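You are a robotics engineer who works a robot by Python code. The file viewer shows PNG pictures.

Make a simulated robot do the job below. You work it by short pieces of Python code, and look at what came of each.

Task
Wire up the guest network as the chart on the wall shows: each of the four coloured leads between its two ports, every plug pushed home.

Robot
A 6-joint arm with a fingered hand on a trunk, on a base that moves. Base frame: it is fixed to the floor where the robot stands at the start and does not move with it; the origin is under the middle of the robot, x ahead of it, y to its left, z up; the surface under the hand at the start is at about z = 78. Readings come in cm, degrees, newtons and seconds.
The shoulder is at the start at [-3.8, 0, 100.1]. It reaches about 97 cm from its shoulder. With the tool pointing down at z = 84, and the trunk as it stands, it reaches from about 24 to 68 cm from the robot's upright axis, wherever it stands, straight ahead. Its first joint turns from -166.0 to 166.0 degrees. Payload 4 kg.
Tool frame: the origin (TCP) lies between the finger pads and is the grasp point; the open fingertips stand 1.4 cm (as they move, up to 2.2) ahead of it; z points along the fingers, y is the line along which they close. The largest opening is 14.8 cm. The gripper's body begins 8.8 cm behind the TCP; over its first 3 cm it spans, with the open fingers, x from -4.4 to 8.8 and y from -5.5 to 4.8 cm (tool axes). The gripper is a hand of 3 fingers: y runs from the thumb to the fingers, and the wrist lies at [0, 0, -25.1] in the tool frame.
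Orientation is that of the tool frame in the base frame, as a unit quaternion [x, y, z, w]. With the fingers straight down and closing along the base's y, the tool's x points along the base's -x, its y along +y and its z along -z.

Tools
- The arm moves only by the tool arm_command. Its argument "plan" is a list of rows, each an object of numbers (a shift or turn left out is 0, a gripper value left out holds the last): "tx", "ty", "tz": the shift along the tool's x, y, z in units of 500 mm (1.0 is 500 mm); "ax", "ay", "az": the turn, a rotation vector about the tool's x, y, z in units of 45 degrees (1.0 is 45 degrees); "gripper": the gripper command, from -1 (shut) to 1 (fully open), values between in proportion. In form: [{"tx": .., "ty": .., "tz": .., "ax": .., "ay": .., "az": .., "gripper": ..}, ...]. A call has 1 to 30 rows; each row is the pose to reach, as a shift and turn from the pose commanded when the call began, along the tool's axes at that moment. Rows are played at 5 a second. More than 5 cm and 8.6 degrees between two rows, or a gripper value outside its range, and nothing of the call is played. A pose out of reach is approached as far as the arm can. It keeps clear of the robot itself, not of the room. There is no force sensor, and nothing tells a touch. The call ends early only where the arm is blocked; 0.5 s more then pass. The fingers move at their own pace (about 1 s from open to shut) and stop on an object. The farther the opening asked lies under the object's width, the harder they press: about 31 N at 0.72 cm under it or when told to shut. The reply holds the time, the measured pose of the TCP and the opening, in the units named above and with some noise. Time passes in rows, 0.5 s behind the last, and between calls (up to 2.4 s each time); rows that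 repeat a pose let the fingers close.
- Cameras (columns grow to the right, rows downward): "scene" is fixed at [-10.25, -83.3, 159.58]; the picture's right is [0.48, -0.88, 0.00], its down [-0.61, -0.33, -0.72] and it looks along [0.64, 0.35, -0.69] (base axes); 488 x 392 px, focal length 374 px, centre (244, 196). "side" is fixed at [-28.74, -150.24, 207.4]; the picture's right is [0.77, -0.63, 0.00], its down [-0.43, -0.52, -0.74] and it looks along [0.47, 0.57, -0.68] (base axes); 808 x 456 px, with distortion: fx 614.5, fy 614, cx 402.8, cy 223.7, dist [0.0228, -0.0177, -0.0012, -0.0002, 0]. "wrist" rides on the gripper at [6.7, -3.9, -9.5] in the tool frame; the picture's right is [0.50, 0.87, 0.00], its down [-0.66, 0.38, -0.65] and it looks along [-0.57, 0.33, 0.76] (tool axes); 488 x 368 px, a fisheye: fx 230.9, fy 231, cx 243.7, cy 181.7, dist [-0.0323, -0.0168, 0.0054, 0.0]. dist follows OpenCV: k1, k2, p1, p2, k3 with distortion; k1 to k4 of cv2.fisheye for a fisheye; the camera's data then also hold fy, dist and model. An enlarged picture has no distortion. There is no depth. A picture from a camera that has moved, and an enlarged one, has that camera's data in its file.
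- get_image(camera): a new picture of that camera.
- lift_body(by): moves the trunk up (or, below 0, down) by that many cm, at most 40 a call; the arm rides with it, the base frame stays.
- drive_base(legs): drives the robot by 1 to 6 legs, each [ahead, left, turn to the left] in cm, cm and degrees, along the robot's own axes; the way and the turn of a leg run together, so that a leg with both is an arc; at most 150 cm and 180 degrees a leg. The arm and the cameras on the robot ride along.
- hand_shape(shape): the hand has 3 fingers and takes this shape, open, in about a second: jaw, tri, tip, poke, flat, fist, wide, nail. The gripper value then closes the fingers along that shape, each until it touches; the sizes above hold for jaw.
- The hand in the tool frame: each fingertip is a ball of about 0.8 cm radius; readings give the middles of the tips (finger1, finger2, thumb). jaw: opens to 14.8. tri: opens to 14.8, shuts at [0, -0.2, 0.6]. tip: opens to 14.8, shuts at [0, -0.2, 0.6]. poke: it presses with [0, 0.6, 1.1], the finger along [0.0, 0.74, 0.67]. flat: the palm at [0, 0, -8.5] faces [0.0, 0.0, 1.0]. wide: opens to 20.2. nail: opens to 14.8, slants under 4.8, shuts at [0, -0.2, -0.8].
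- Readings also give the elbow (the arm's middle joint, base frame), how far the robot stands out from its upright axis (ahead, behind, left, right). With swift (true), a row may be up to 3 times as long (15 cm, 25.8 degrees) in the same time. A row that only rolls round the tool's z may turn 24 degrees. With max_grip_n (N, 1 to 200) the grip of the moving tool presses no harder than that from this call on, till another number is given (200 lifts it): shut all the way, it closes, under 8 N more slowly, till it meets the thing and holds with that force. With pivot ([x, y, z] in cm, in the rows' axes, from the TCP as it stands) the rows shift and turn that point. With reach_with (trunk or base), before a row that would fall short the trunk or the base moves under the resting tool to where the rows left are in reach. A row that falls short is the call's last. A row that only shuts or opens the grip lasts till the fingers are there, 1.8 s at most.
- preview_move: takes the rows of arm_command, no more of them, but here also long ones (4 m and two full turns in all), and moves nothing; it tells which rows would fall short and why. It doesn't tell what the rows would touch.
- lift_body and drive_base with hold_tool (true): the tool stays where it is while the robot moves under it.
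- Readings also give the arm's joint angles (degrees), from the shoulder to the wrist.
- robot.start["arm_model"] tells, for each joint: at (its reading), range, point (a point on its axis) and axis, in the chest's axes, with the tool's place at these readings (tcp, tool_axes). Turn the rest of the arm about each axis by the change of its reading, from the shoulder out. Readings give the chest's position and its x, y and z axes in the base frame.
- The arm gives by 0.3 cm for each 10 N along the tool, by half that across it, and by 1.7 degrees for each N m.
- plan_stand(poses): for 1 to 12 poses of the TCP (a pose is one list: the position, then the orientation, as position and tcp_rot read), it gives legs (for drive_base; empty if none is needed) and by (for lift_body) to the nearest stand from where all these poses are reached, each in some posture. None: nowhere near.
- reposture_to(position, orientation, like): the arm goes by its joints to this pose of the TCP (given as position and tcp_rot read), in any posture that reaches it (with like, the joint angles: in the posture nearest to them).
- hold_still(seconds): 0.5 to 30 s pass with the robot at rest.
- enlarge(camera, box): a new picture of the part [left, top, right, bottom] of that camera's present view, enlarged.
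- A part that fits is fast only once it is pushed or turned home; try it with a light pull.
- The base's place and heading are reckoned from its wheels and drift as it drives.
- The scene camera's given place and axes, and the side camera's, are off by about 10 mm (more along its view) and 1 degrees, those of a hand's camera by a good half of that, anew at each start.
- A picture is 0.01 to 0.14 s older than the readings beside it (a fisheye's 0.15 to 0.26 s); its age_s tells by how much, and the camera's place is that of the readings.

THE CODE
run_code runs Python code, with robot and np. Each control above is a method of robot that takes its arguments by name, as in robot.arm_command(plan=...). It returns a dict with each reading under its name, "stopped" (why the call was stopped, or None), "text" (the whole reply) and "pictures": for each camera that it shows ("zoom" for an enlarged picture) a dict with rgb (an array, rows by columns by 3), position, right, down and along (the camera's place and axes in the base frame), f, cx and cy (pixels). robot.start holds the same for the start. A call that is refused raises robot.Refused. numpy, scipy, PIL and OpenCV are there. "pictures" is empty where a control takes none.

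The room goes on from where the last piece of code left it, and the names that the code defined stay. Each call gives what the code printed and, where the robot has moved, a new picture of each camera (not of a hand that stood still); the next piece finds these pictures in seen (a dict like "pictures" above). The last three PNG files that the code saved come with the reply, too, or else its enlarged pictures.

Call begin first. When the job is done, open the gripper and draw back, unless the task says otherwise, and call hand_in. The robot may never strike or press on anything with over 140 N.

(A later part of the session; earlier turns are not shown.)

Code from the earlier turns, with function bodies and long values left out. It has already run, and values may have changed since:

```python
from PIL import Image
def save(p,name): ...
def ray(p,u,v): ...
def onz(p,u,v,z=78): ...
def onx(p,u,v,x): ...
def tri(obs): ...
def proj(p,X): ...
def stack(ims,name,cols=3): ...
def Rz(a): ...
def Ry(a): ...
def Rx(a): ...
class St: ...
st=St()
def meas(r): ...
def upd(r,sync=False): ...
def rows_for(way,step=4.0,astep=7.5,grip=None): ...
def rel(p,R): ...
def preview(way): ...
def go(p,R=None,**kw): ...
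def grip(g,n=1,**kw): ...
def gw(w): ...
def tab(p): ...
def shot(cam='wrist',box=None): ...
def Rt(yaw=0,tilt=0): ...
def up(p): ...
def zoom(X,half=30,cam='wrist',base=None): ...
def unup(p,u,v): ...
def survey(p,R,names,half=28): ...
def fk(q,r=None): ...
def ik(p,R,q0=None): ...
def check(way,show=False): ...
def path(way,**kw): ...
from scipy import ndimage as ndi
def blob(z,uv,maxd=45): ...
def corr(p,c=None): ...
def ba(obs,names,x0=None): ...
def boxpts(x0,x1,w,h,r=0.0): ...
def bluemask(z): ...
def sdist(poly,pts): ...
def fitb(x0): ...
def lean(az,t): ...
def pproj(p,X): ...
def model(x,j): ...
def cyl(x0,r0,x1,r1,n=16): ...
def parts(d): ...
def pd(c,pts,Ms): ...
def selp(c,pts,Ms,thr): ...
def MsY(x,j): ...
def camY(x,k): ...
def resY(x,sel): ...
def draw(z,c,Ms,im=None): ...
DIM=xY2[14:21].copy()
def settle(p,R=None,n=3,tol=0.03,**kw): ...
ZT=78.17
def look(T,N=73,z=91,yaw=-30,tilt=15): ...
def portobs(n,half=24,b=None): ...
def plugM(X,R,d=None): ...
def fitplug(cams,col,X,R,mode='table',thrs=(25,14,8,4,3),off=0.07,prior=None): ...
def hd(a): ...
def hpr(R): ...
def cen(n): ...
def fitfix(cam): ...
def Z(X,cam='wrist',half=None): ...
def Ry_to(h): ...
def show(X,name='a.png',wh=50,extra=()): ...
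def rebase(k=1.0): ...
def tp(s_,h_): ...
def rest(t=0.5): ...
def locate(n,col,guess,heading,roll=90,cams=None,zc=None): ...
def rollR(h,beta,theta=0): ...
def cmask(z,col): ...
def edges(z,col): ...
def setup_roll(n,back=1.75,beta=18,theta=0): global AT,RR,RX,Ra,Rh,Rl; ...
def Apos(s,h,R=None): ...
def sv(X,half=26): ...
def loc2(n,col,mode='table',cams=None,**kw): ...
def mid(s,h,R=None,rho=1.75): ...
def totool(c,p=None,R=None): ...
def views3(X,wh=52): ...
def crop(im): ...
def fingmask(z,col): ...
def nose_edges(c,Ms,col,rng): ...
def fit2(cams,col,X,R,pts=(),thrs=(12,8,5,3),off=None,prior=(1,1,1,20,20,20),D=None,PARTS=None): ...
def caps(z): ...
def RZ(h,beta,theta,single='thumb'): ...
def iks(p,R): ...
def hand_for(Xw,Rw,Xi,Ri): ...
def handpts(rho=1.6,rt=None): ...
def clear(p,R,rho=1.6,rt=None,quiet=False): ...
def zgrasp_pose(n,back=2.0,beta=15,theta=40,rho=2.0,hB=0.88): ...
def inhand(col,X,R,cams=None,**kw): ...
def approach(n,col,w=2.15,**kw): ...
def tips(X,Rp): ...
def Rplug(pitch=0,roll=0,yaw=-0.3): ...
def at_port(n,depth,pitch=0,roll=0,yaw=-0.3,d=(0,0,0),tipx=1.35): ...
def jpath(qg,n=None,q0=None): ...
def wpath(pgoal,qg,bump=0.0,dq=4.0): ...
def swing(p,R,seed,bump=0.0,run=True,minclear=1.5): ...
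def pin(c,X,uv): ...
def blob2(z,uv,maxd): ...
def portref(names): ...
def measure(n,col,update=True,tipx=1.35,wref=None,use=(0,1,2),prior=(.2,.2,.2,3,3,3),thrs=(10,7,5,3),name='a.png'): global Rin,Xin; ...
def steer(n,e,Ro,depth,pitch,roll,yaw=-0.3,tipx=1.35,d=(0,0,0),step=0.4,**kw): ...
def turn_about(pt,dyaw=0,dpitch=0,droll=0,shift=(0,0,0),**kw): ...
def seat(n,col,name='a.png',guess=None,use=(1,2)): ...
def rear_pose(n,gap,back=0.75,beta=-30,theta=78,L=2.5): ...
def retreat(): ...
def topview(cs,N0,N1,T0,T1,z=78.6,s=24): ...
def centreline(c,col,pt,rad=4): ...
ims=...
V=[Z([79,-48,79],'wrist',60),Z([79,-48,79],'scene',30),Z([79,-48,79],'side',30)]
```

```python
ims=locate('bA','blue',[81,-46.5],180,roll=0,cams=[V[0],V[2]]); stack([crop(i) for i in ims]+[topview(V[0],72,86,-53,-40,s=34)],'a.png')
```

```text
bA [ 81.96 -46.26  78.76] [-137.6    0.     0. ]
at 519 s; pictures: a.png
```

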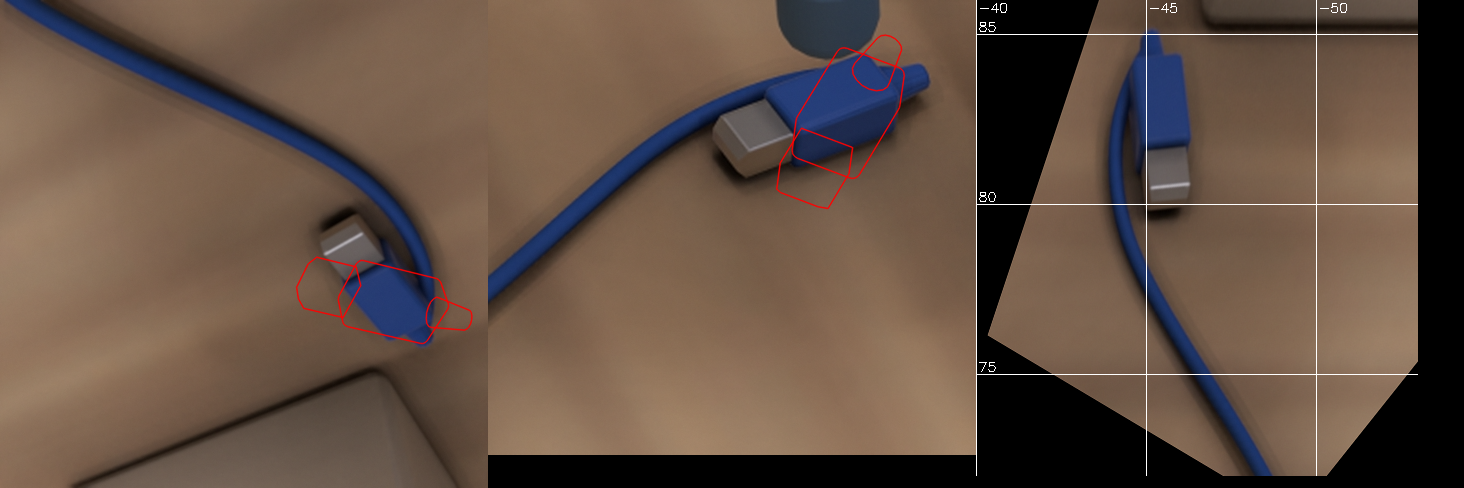

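```python
go([73,-46,88],Ry_to(0)); upd(robot.hand_shape(shape='poke'))
def pk(N,T,h): return np.array([N,T,ZT+h])-st.cR@[0,0,0.58]
go(pk(77.6,-44.7,4),step=1.5); f=rest(); st.cp=(f+st.p)/2
go(pk(77.6,-44.7,1.05),step=0.4); rest()
ims=[crop(Z([79,-46,79],'side',45)['rgb'])]
for N_,T_ in[(75.6,-45.3),(73.6,-45.9),(71.8,-46.5)]:
    go(pk(N_,T_,1.05),step=0.4); ims.append(crop(Z([79,-46,79],'side',45)['rgb']))
stack(ims,'a.png',4)
```

```text
at [ 73.04 -46.    87.98] err [ 0.04  0.   -0.02] [ 0.2   0.28 -0.12] w 14.74 j [18.3, 30.6, 0.0, 76.3, 4.2, 62.7, -20.8]
at [ 77.8  -44.69  82.74] err [ 0.2   0.01 -0.01] [0.23 0.12 0.04] w 0.0 j [15.5, 40.5, 0.0, 66.4, 3.6, 62.6, -17.9]
rest [ 77.78 -44.7   82.75] fk [ 77.55 -44.75  82.7 ] cmd [ 77.6  -44.7   82.75]
at [ 77.64 -44.79  79.84] err [ 0.04 -0.09  0.04] [0.16 0.03 0.04] w 0.0 j [15.4, 42.5, 0.0, 67.4, 3.7, 59.4, -18.1]
rest [ 77.67 -44.77  79.85] fk [ 77.61 -44.73  79.92] cmd [ 77.6 -44.7  79.8]
at [ 75.64 -45.13  79.75] err [ 0.04  0.17 -0.05] [ 0.32  0.05 -0.12] w 0.0 j [16.5, 39.6, 0.0, 73.3, 4.1, 56.4, -19.5]
at [ 73.63 -45.9   79.77] err [ 0.03  0.   -0.03] [0.32 0.05 0.04] w 0.0 j [17.7, 37.2, 0.0, 78.3, 4.5, 54.0, -21.0]
at [ 71.82 -46.49  80.02] err [0.02 0.01 0.22] [ 0.19 -0.13  0.04] w 0.0 j [18.9, 35.1, 0.0, 82.7, 4.9, 51.7, -22.6]
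at 531 s; pictures: scene, wrist, side, a.png
```

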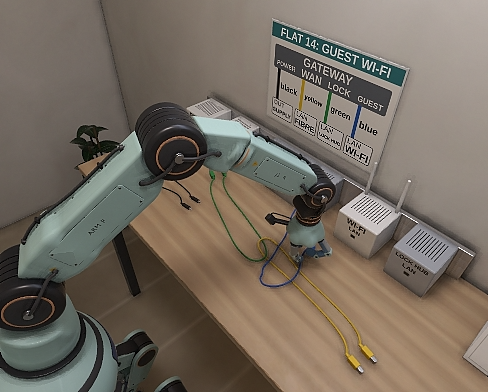

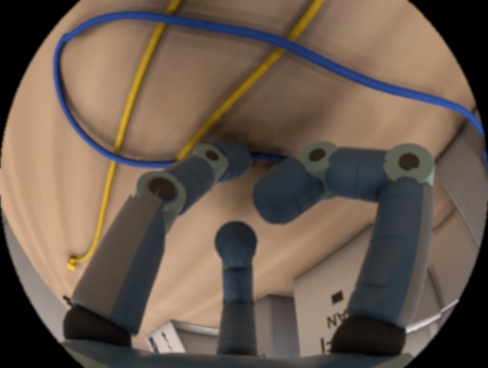

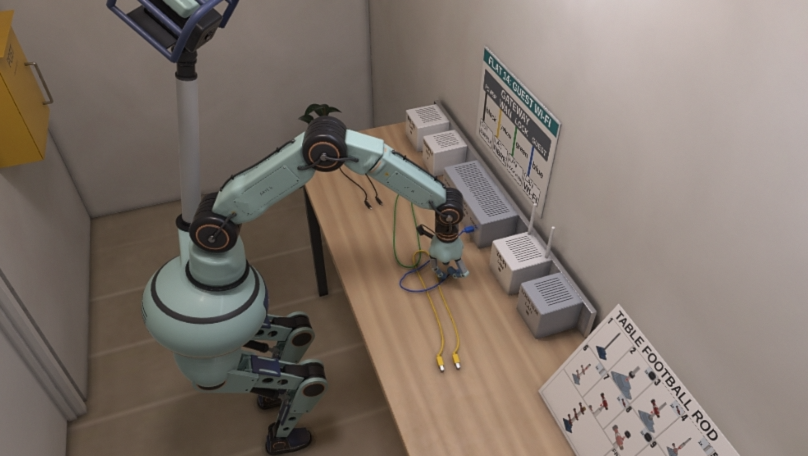

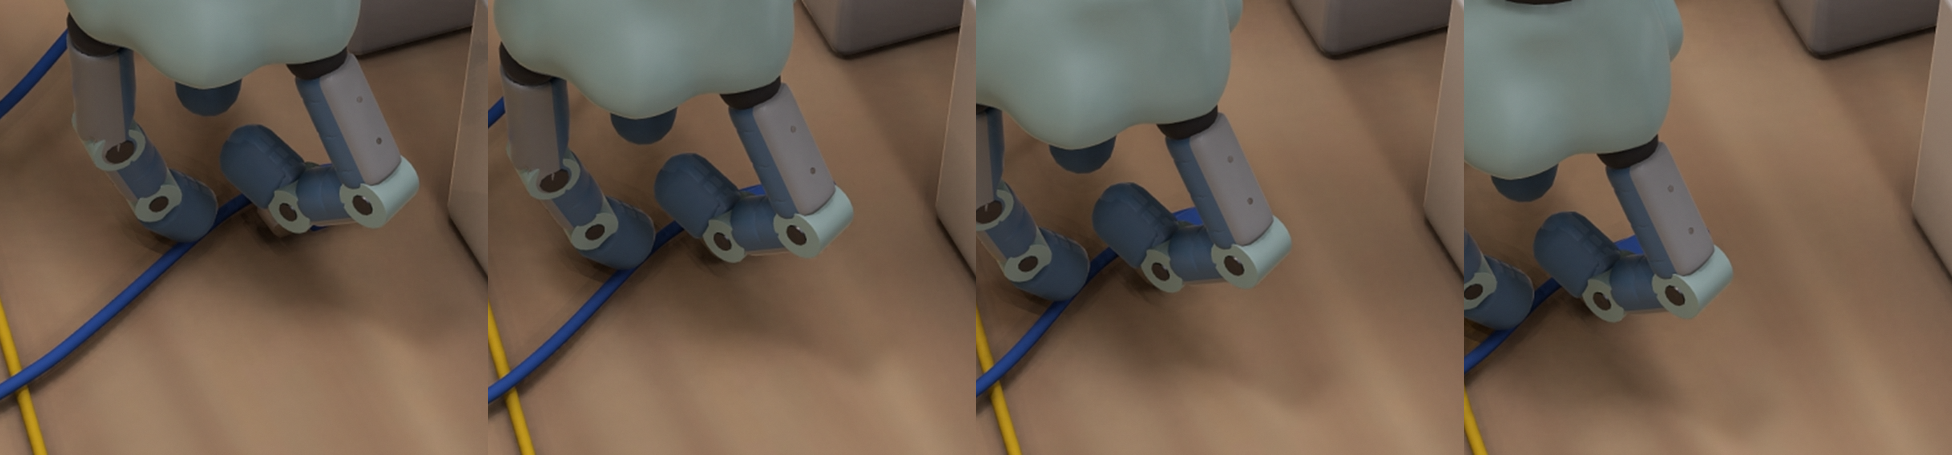

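```python
go(pk(71.8,-46.5,3),step=0.6); go(pk(71,-44,11),step=2); rest()
V=[Z([76,-47,79],'wrist',70),Z([76,-47,79],'scene',30),Z([76,-47,79],'side',40)]
stack([topview(V[1],68,84,-54,-40,s=34),topview(V[2],68,84,-54,-40,s=34),V[0]['rgb']],'a.png')
```

```text
at [ 71.82 -46.58  81.53] err [ 0.02 -0.08 -0.22] [0.16 0.03 0.04] w 0.0 j [19.0, 33.6, 0.0, 82.3, 4.8, 53.6, -22.5]
at [ 70.92 -44.06  89.85] err [-0.08 -0.06  0.1 ] [0.16 0.03 0.04] w 0.0 j [17.3, 25.2, 0.0, 82.7, 4.0, 61.6, -20.0]
rest [ 70.94 -44.07  89.84] fk [ 70.83 -44.03  89.84] cmd [ 71.   -44.    89.75]
at 534 s; pictures: scene, wrist, side, a.png
```

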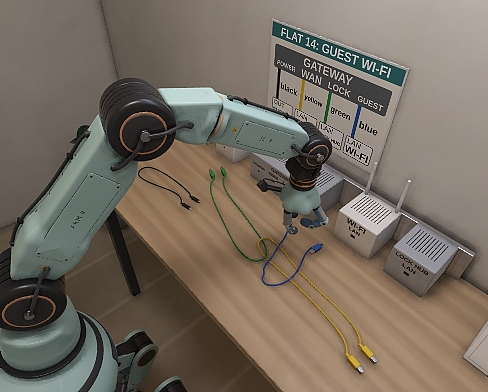

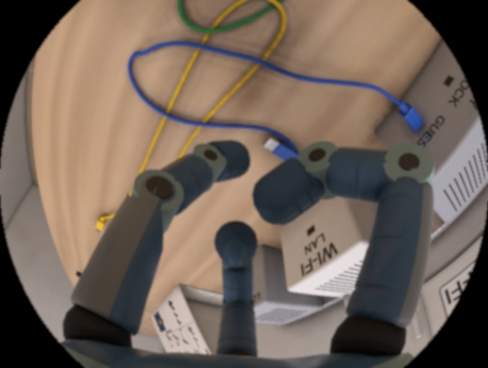

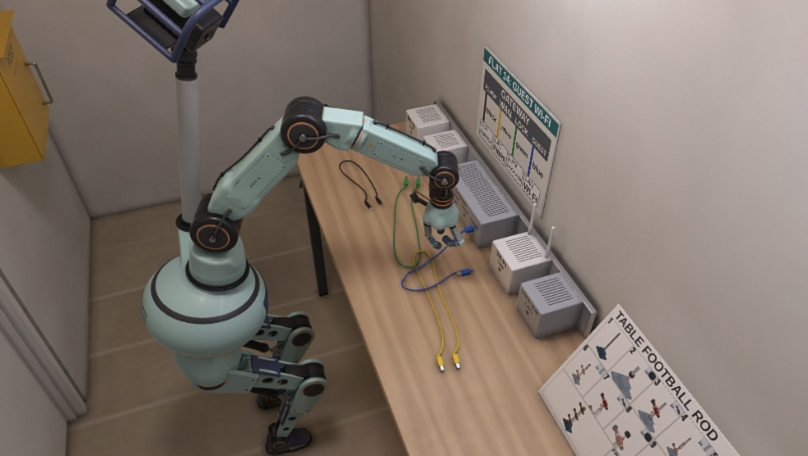

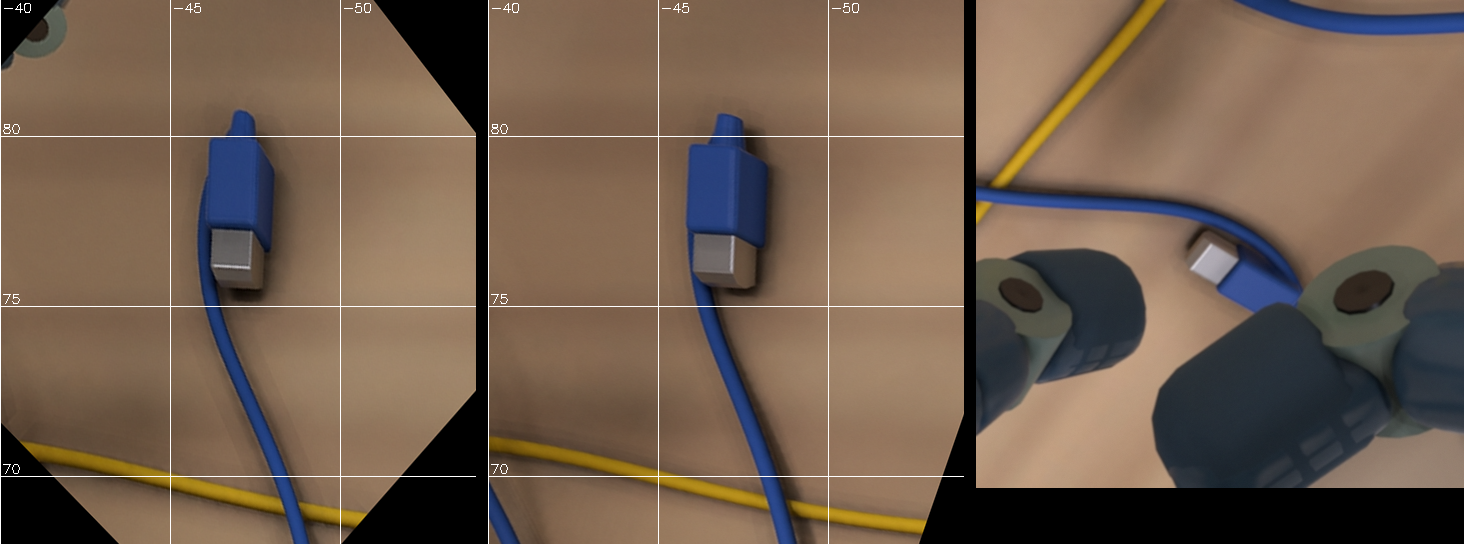

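```python
R=rollR(0,0,15); go([76,-45,86],R,step=2)
piv=np.array([80,-47.2,0])
def arc(a,r=3.3,h=1.3): q=piv+hd(a)*r; return pk(q[0],q[1],h)
go(arc(143,h=4)); f=rest(); st.cp=(f+st.p)/2; go(arc(143),step=0.5)
ims=[]
for a in(175,205,235):
    path([(arc(a-15,h=1.3 if a<180 else 1.05),R),(arc(a,h=1.3 if a<180 else 1.0),R)],step=0.4); ims.append(Z([79,-48,79],'wrist',70)['rgb'])
clear(st.p,st.R)
go(st.cp+[-0.5,0.5,3],step=0.6); go([72,-42,90],step=2)
stack(ims+[topview(Z([78,-48,79],'side',45),70,86,-55,-41,s=30)],'a.png',4)
```

```text
at [ 76.06 -45.1   86.02] err [ 0.06 -0.1   0.02] [-0.13  0.15 -0.14] w 0.0 j [18.4, 27.1, 0.0, 88.0, 12.6, 40.7, -27.3]
at [ 77.23 -45.16  82.74] err [0.01 0.06 0.01] [-0.13  0.15 -0.14] w 0.0 j [17.8, 31.3, 0.0, 86.1, 12.9, 38.2, -27.3]
rest [ 77.25 -45.17  82.73] fk [ 77.16 -45.08  82.66] cmd [ 77.21 -45.21  82.73]
at [ 77.04 -45.17  79.97] err [-0.17  0.05 -0.06] [-0.13  0.15 -0.14] w 0.0 j [17.8, 33.5, 0.0, 87.2, 13.9, 35.1, -28.6]
at [ 76.51 -46.96  80.1 ] err [-0.06 -0.05  0.07] [-0.03  0.07 -0.22] w 0.0 j [19.7, 33.6, 0.0, 86.9, 15.2, 35.5, -31.3]
at [ 76.92 -48.55  79.9 ] err [0.06 0.04 0.17] [-0.13  0.15 -0.14] w 0.0 j [21.1, 35.1, 0.0, 84.8, 15.8, 36.6, -32.9]
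at [ 77.86 -50.12  79.63] err [-0.1  -0.22 -0.1 ] [ 0.03  0.17 -0.12] w 0.0 j [22.0, 37.3, 0.0, 80.6, 15.7, 38.7, -33.3]
table: [('thtip', np.float64(-0.35)), ('f2tip', np.float64(0.26)), ('f1tip', np.float64(0.27)), ('thdip', np.float64(0.7))] boxes: [('f2pip', np.float64(5.29)), ('f1pip', np.float64(5.31)), ('f2dip', np.float64(5.42))]
at [ 77.5  -49.43  82.61] err [ 0.04 -0.03 -0.12] [-0.12  0.14 -0.24] w 0.0 j [21.9, 33.9, 0.0, 81.8, 14.9, 40.8, -32.2]
at [ 72.06 -42.06  89.86] err [ 0.06 -0.06 -0.14] [-0.03  0.07 -0.22] w 0.0 j [16.9, 17.6, 0.0, 97.3, 11.7, 40.4, -25.2]
at 546 s; pictures: scene, wrist, side, a.png
```

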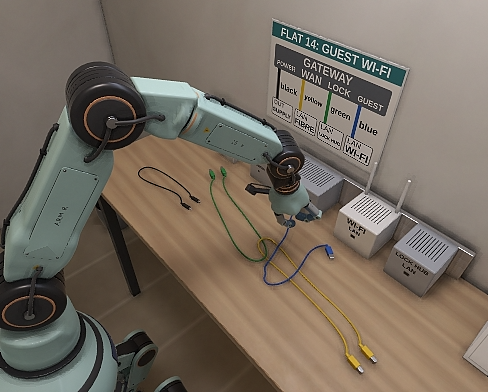

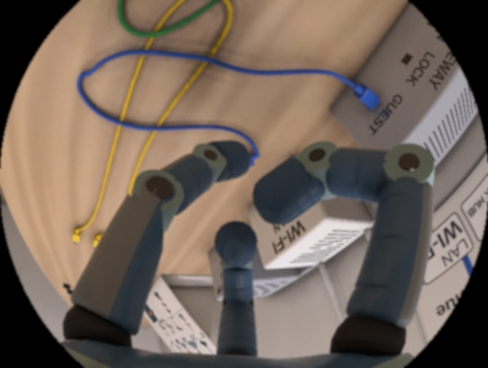

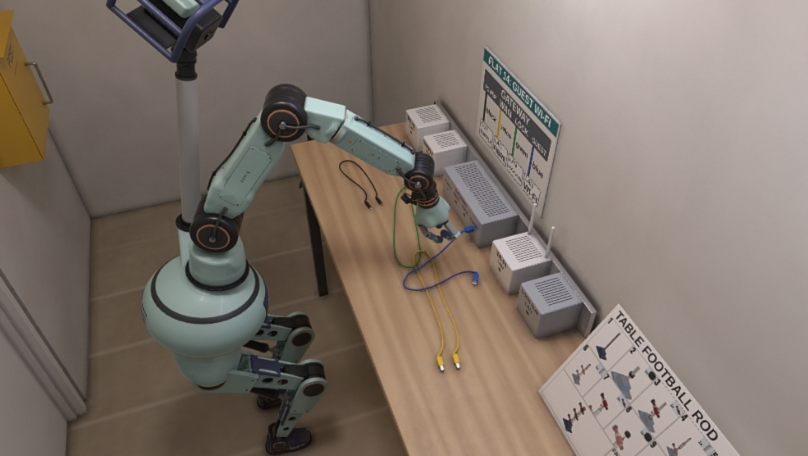

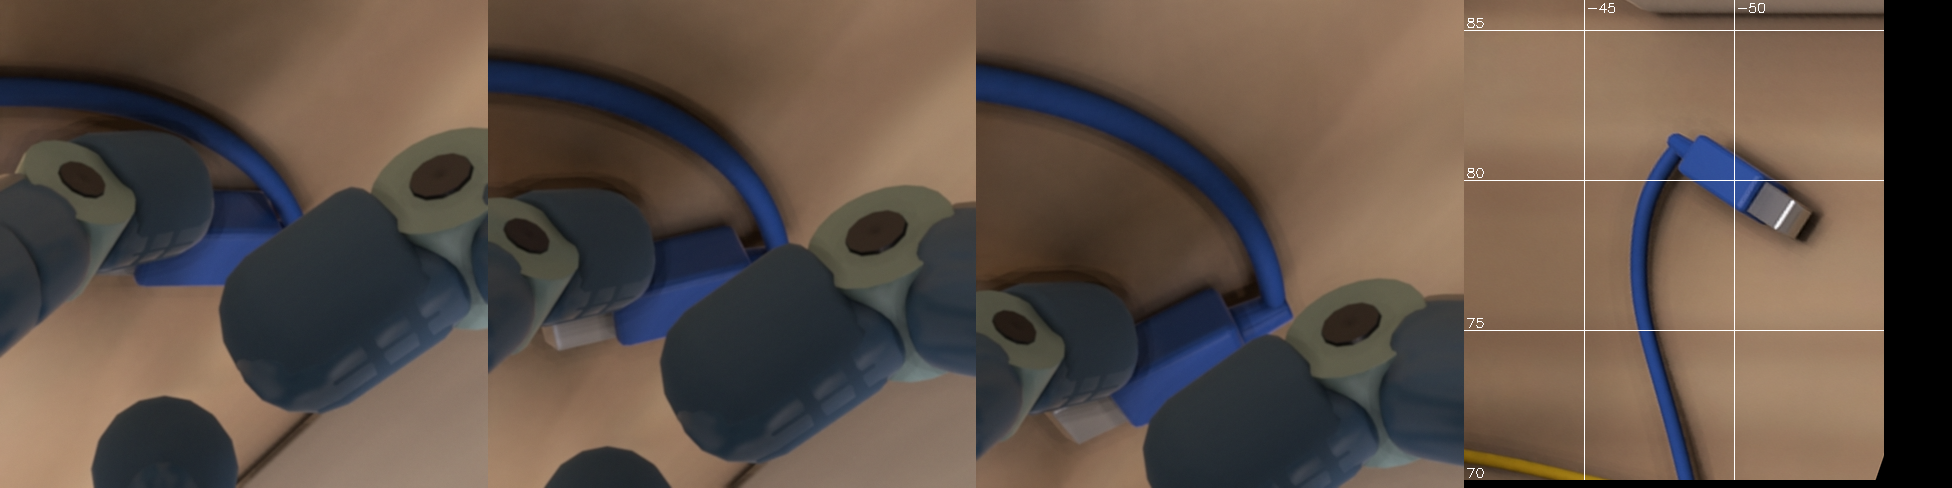

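```python
print(DIM, st.p, hpr(st.R))
```

```text
[2.54 1.55 1.26 0.18 1.   0.43 0.29] [ 72.06 -42.06  89.86] [ 89.78   0.03 165.07]
at 546 s; pictures: none, as the robot has not moved
```

```python
cs=Z([70,-40,78.6],'side',130)
Image.fromarray(topview(cs,46,92,-85,10,s=14)).save('a.png')
w=Z([79.8,-50,79],'wrist',70); stack([w['rgb'],sv([79.8,-50,79],36),Z([79.8,-50,79],'scene',30)['rgb']],'b.png')
```

```text
at 546 s; pictures: a.png, b.png
```

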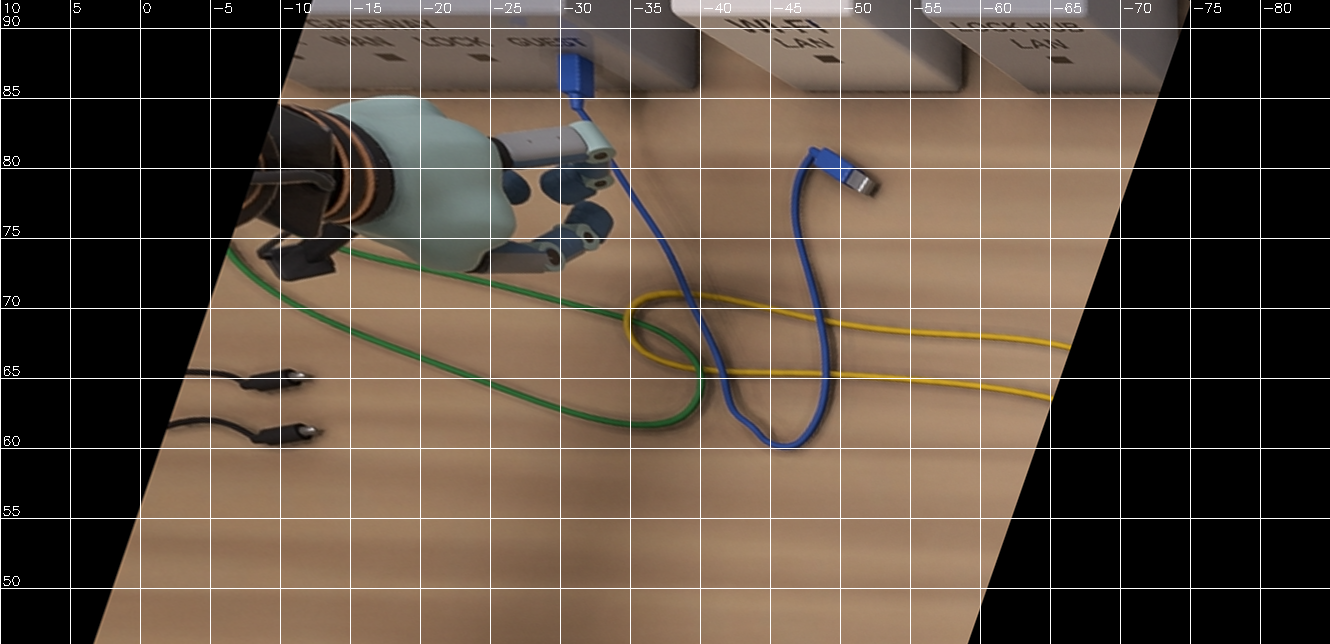

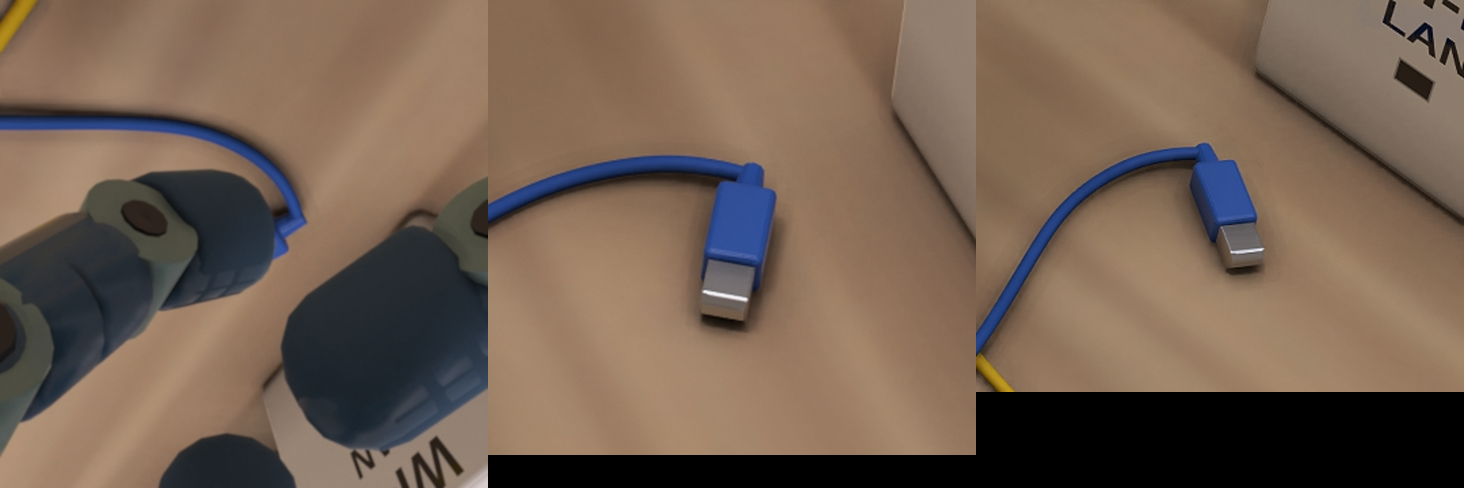

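```python
cams=[Z([79.8,-50,79],'side',30),Z([79.8,-50,79],'scene',26)]
ims=locate('bA','blue',(79.8,-50),-122,roll=0,cams=cams)
go(pk(62.8,-48.4,4.0))
w=Z([62.8,-48.4,78.5],'wrist',80)
tv=topview(w,56,70,-55,-41,z=78.4,s=32)
stack([crop(i) for i in ims]+[tv],'a.png')
print(st.r['fingertips'])
for h in(-40,-20,0):
    for th in(35,50):
        print(h,th,iks([76,-48,80],RZ(h,0,th)))
for th in(30,40,50,60): print('ins',th,iks([82.5,-52.66,84.5],RZ(0,0,th)))
```

```text
bA [ 79.62 -50.59  78.77] [-121.07    0.      0.  ]
at [ 62.78 -48.53  82.37] err [ 0.13 -0.13 -0.36] [-0.04  0.08 -0.13] w 0.0 j [28.2, 18.0, 0.0, 113.7, 27.5, 27.6, -51.5]
[[1.58, 0.99, -3.23], [-1.71, 0.97, -3.19], [-0.02, 0.03, 0.58]]
-40 35 [[13, 29, 0, 104, -73, 13, -84], [13, 29, 0, 104, 107, -13, 96]]
-40 50 [[10, 30, 0, 113, -132, 29, -23], [10, 30, 0, 113, 48, -29, 157]]
-20 35 [[18, 28, 0, 107, -72, -2, -105], [18, 28, 0, 107, 108, 2, 75]]
-20 50 [[18, 29, 0, 117, -2, -27, -174], [18, 29, 0, 117, 178, 27, 6]]
0 35 [[24, 29, 0, 105, -97, -18, -100], [24, 29, 0, 105, 83, 18, 80]]
0 50 [[26, 31, 0, 114, -48, -32, -151], [26, 31, 0, 114, 132, 32, 29]]
ins 30 [[25, 35, 0, 81, -145, -30, -51], [25, 35, 0, 81, 35, 30, 129]]
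ins 40 [[27, 33, 0, 90, -112, -23, -85], [27, 33, 0, 90, 68, 23, 95]]
ins 50 [[28, 33, 0, 97, -73, -26, -124], [28, 33, 0, 97, 107, 26, 56]]
ins 60 [[29, 35, 0, 102, -51, -37, -146], [29, 35, 0, 102, 129, 37, 34]]
at 547 s; pictures: scene, wrist, side, a.png
```

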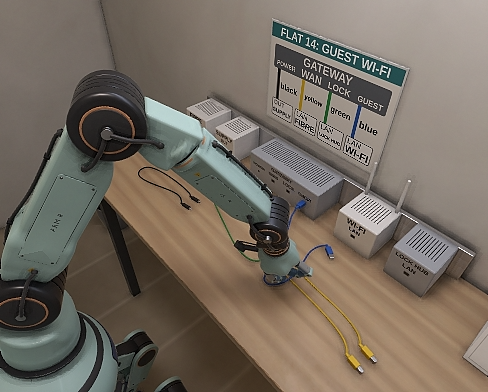

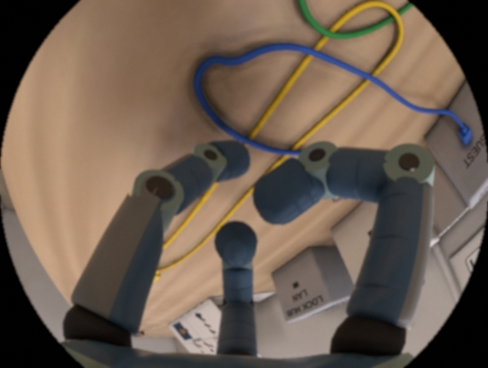

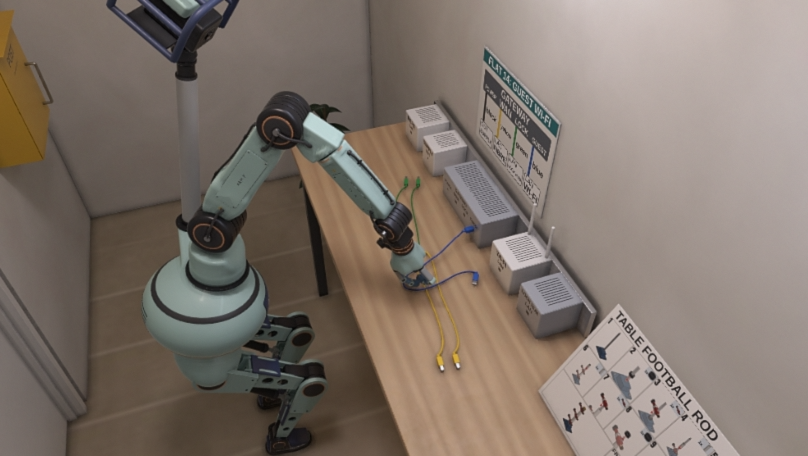

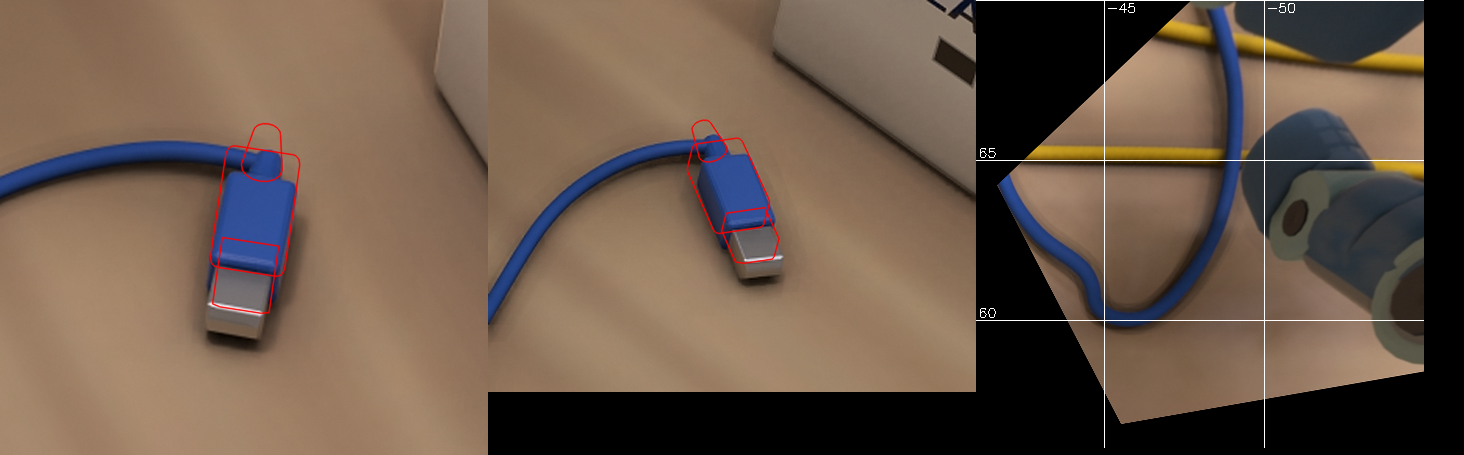

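```python
go(pk(63.2,-48.35,2.0),step=1.0,quiet=True); 
go(pk(63.2,-48.35,1.1),step=0.4); rest()
a=sv([63,-48.4,79],40)
go(pk(60.2,-48.0,1.1),step=0.5)
b=sv([72,-48,79],80)
stack([a,b],'a.png')
```

```text
at [ 63.02 -48.55  79.88] err [-0.03 -0.2   0.05] [-0.12  0.14 -0.24] w 0.0 j [27.6, 21.2, 0.0, 113.6, 29.8, 24.6, -53.6]
rest [ 63.01 -48.53  79.9 ] fk [ 63.01 -48.51  79.86] cmd [ 63.05 -48.35  79.83]
at [ 60.06 -47.98  79.9 ] err [0.01 0.02 0.07] [-0.13  0.15 -0.14] w 0.0 j [29.0, 18.3, 0.0, 119.5, 34.3, 22.7, -59.6]
at 551 s; pictures: scene, wrist, side, a.png
```

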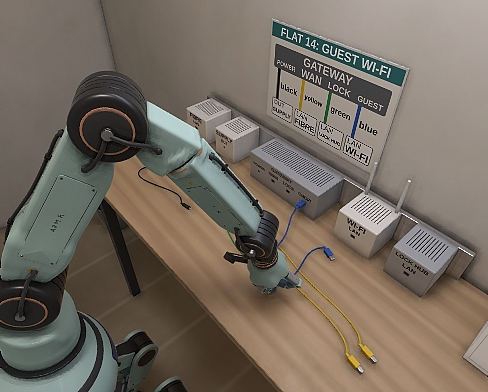

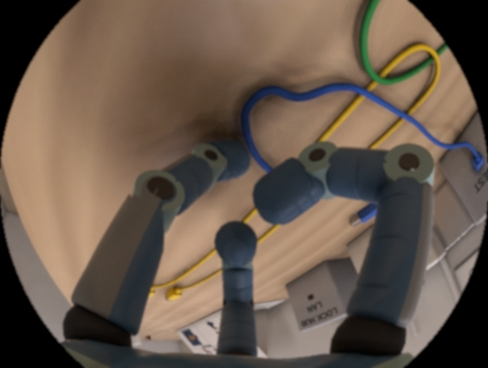

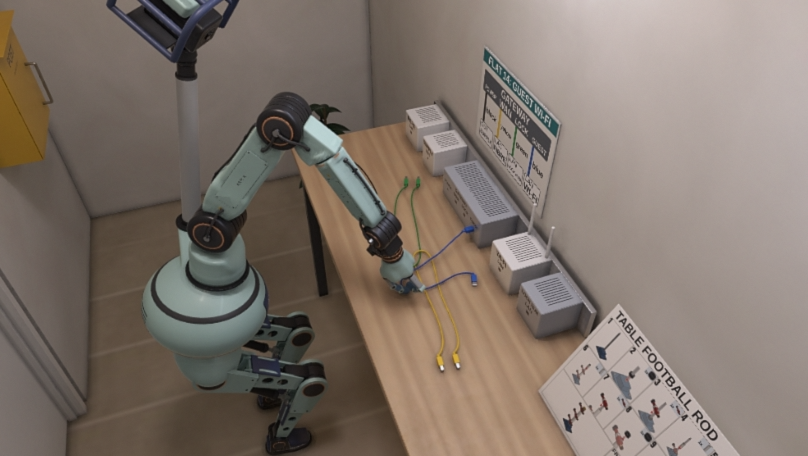

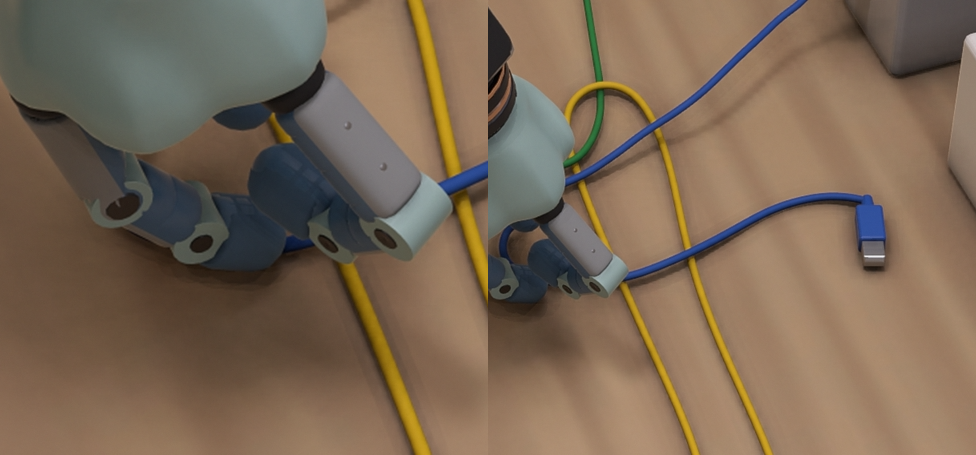

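```python
go(pk(62,-52.5,5.0),step=1.5)
def cable3d(cams,col,pts):
    """refine 3d points on a cable: each to the nearest centre line point in all views"""
    from scipy.spatial import cKDTree
    out=[]
    sk=[]
    for z in cams:
        m=cmask(z,col); d=ndi.distance_transform_edt(m); d=ndi.gaussian_filter(d,1.0)
        sk.append(d)
    for p,ax in pts:
        p=np.array(p,float); l=hd(ax+90); best=None
        A,B=np.meshgrid(np.arange(-1.5,1.5,0.03),np.arange(ZT+0.18,ZT+2.0,0.03))
        X=np.array([p[0],p[1],0])+A.ravel()[:,None]*l+B.ravel()[:,None]*np.array([0,0,1.])
        sc=np.ones(len(X))
        for z,d in zip(cams,sk):
            uv=proj(z,X); sc*=ndi.map_coordinates(d,(uv[:,1],uv[:,0]),order=1)
        w_=(sc>0.8*sc.max())*sc
        out.append((X*w_[:,None]).sum(0)/max(w_.sum(),1e-9)); print(out[-1],'h',round(out[-1][2]-ZT,2),round(sc.max(),1))
    return out
cams=[Z([63,-48,78.5],'wrist',70),Z([63,-48,78.5],'side',40)]
cp_=cable3d(cams,'blue',[((62,-48),0),((63,-48),0),((64,-48.3),0)])
stack([crop(c['rgb']) for c in cams]+[topview(cams[0],56,70,-55,-41,z=78.4,s=32)],'a.png')
```

```text
at [ 61.81 -52.68  83.81] err [-0.04 -0.18  0.08] [ 0.04  0.16 -0.22] w 0.0 j [33.5, 18.4, 0.0, 110.3, 27.7, 32.1, -55.7]
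[0. 0. 0.] h -78.17 0.0
[0. 0. 0.] h -78.17 0.0
[0. 0. 0.] h -78.17 0.0
at 553 s; pictures: scene, wrist, side, a.png
```

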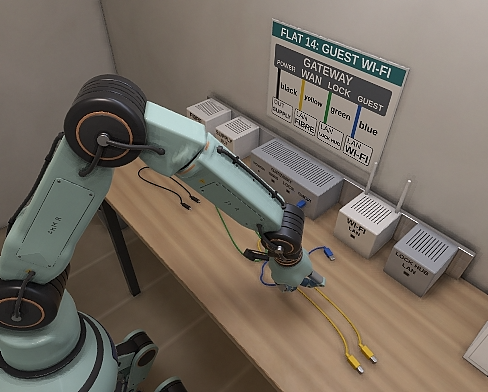

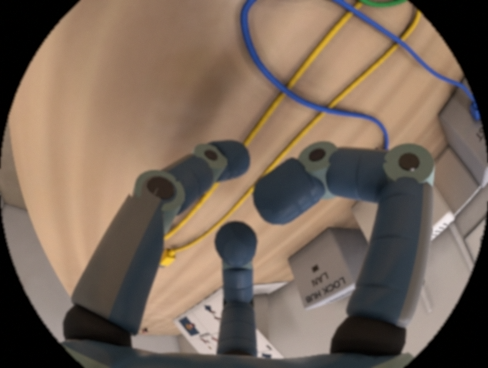

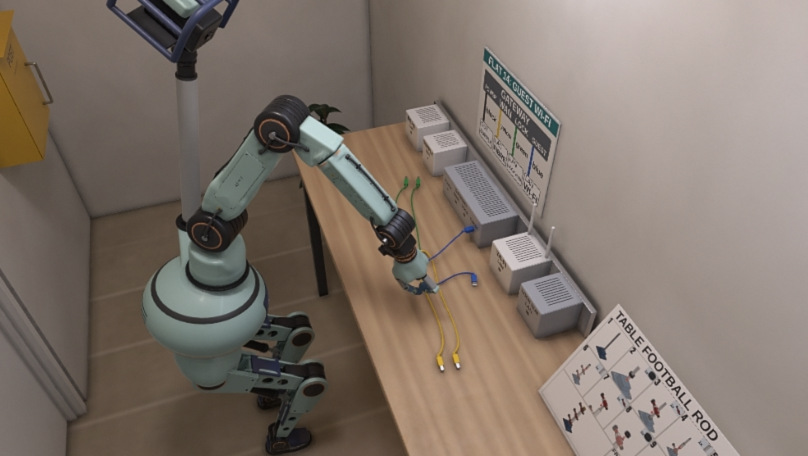

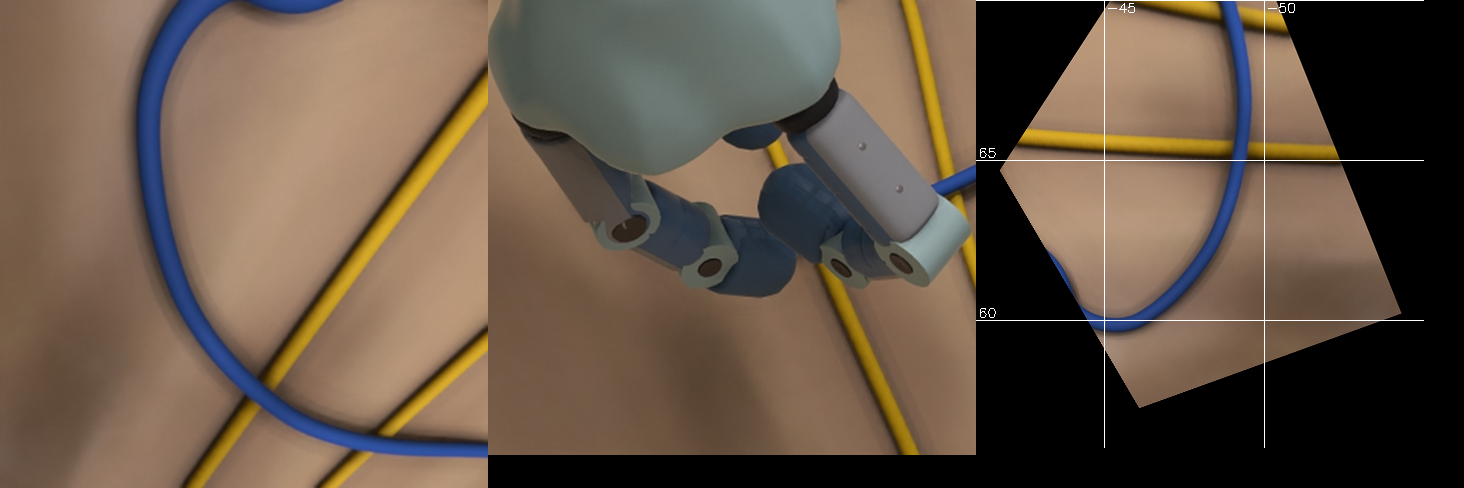

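```python
go(pk(70,-52.5,6.0),step=2)
cams=[Z([75,-47,78.5],'wrist',80),Z([75,-47,78.5],'side',50),Z([75,-47,78.5],'scene',40)]
stack([crop(c['rgb']) for c in cams]+[topview(cams[0],68,83,-55,-41,z=78.4,s=30)],'a.png',4)
cp_=cable3d(cams[:2],'blue',[((n_,-47.3),0) for n_ in(72,74,75,76,77,78)])
```

```text
at [ 69.95 -52.73  84.69] err [ 0.1  -0.23 -0.04] [-0.    0.33 -0.13] w 0.0 j [28.7, 25.6, 0.0, 94.8, 20.3, 38.2, -43.4]
[0. 0. 0.] h -78.17 0.0
[0. 0. 0.] h -78.17 0.0
[0. 0. 0.] h -78.17 0.0
[0. 0. 0.] h -78.17 0.0
[0. 0. 0.] h -78.17 0.0
[ 78.   -46.99  78.43] h 0.26 28.8
at 554 s; pictures: scene, wrist, side, a.png
```

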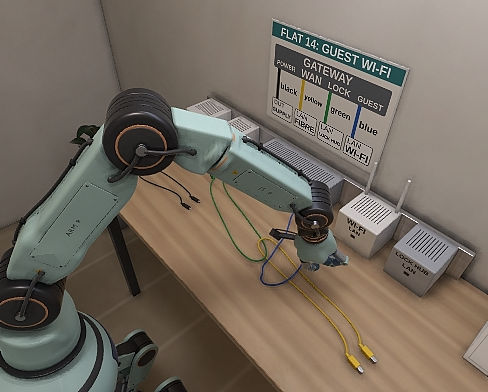

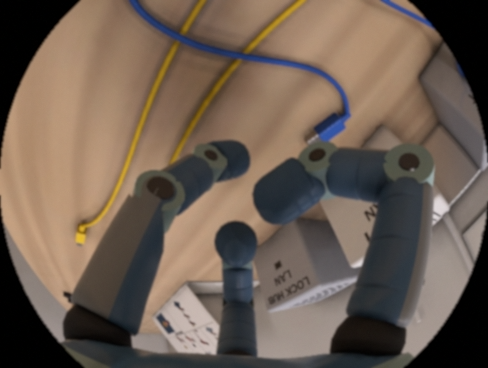

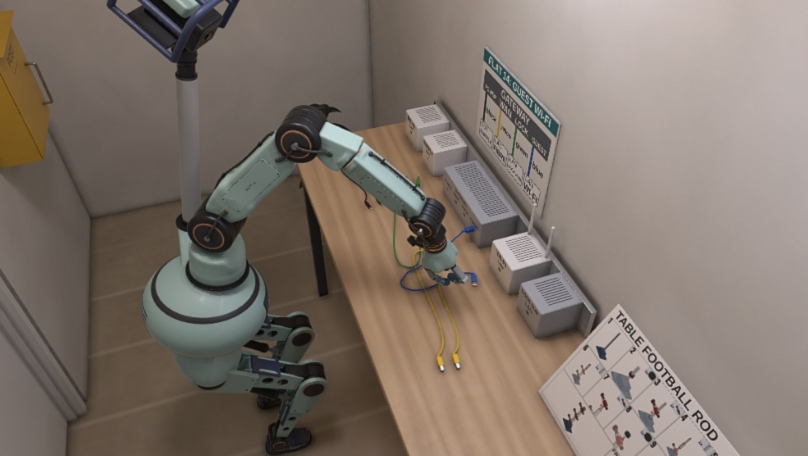

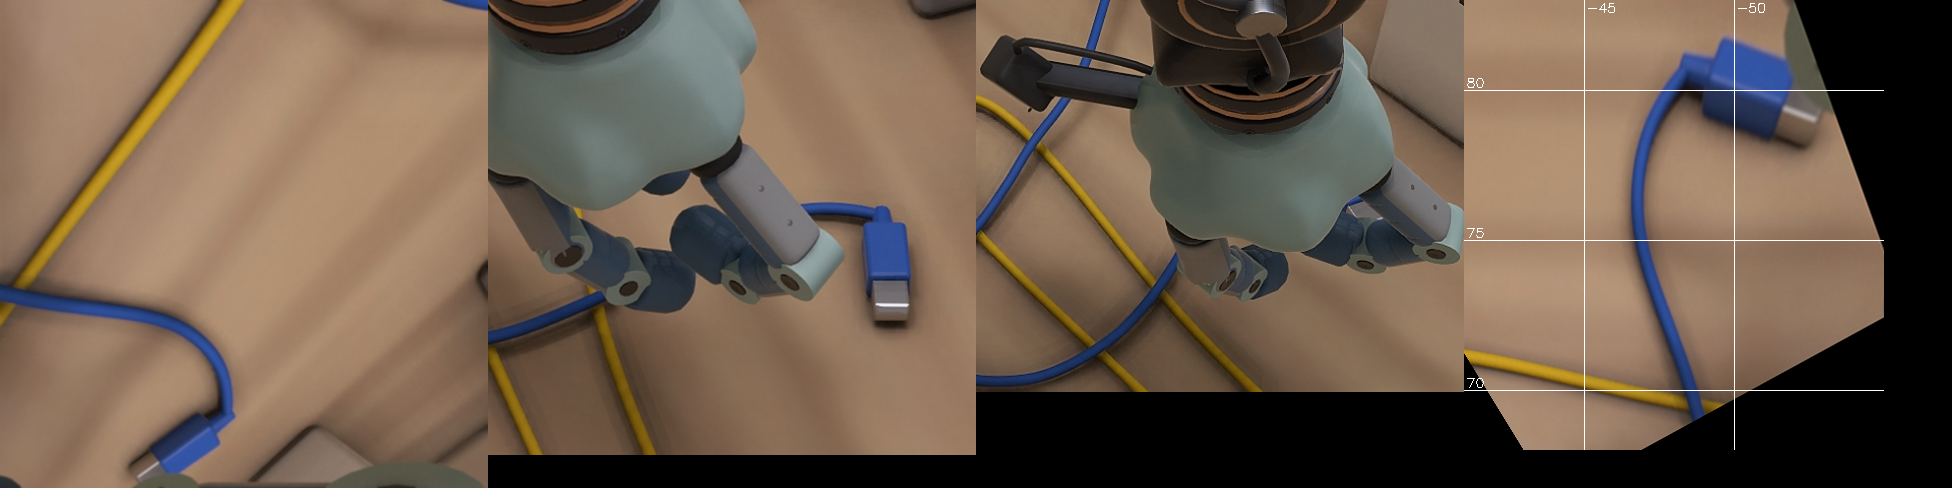

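```python
tg=pk(76.8,-46.8,1.9)
go(tg+[0,0,1.5],step=2,quiet=True); go(tg,step=0.6,quiet=True); f=rest(); e=(f+st.p)/2-tg; print(e)
go(st.cp-e+[0,0,-0.88],step=0.4); rest()
a=sv([78,-48,79],40)
go(st.cp+[-2.4,0,0],step=0.4)
b=sv([78,-48,79],40)
stack([a,b],'a.png')
```

```text
rest [ 76.61 -46.89  80.67] fk [ 76.48 -46.93  80.58] cmd [ 76.65 -46.8   80.63]
[-0.1  -0.11 -0.01]
at [ 76.77 -46.75  79.84] err [ 0.02 -0.07  0.08] [-0.13  0.15 -0.14] w 0.0 j [19.4, 34.0, 0.0, 86.6, 15.0, 35.4, -30.8]
rest [ 76.78 -46.76  79.83] fk [ 76.73 -46.79  79.87] cmd [ 76.75 -46.69  79.76]
at [ 74.34 -46.65  79.74] err [-0.02  0.04 -0.02] [-0.03  0.07 -0.22] w 0.0 j [20.2, 31.2, 0.0, 92.5, 16.9, 32.6, -33.6]
at 560 s; pictures: scene, wrist, side, a.png
```

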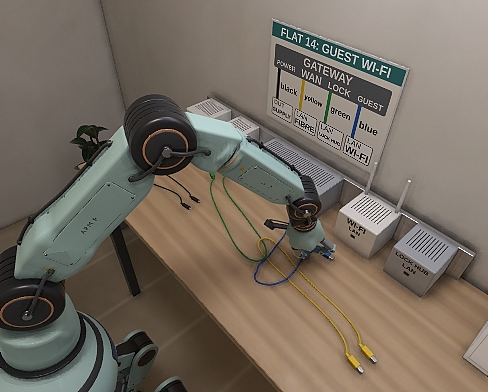

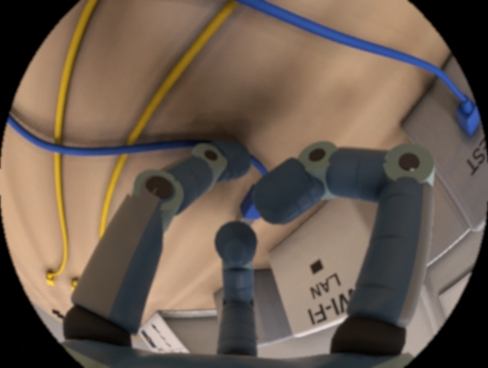

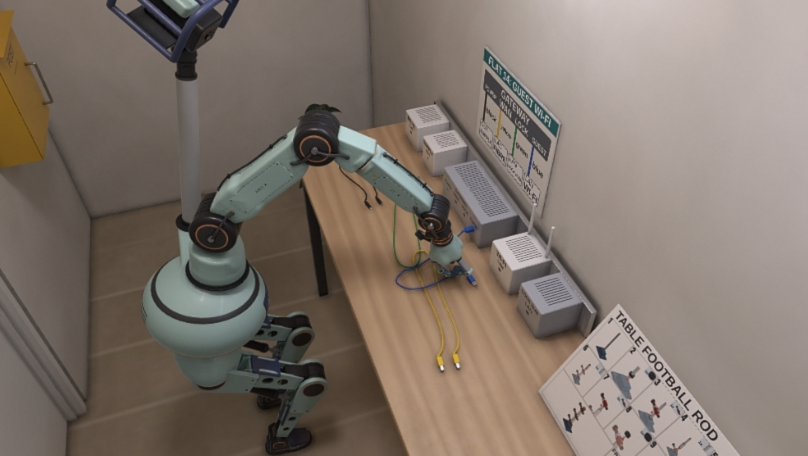

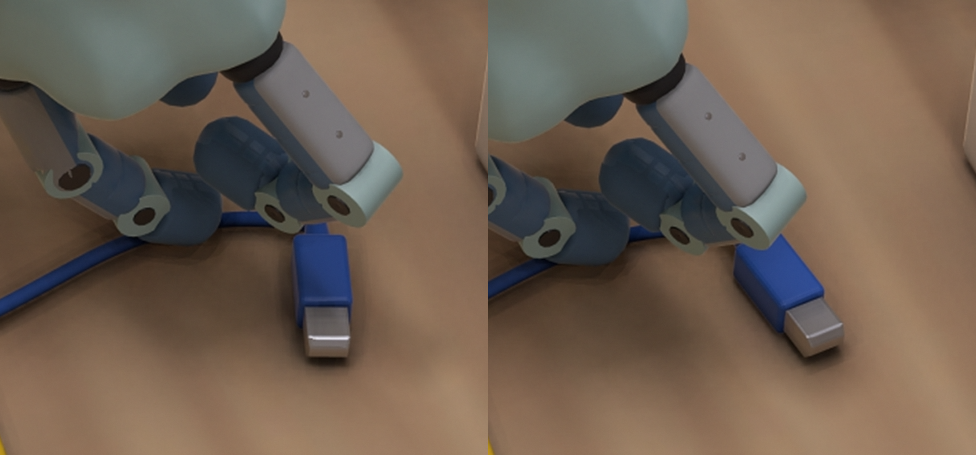

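```python
go(st.cp+[-2.9,-0.5,0],step=0.4)
go(st.cp+[0,0,1.5],step=0.5,quiet=True); go(st.cp+[-4,-3,6],step=2)
cams=[Z([77,-49,78.8],'wrist',70),Z([77,-49,78.8],'side',40),Z([77,-49,78.8],'scene',40)]
stack([crop(c['rgb']) for c in cams]+[topview(cams[0],68,83,-56,-42,z=78.8,s=30)],'a.png',4)
```

```text
at [ 71.41 -47.21  79.74] err [-0.04 -0.03 -0.02] [-0.04  0.08 -0.13] w 0.0 j [22.0, 28.5, 0.0, 98.3, 19.7, 30.1, -38.2]
at [ 67.48 -50.22  87.31] err [ 0.02 -0.03  0.05] [-0.04  0.08 -0.13] w 0.0 j [27.8, 18.8, 0.0, 101.5, 20.0, 37.9, -42.4]
at 564 s; pictures: scene, wrist, side, a.png
```

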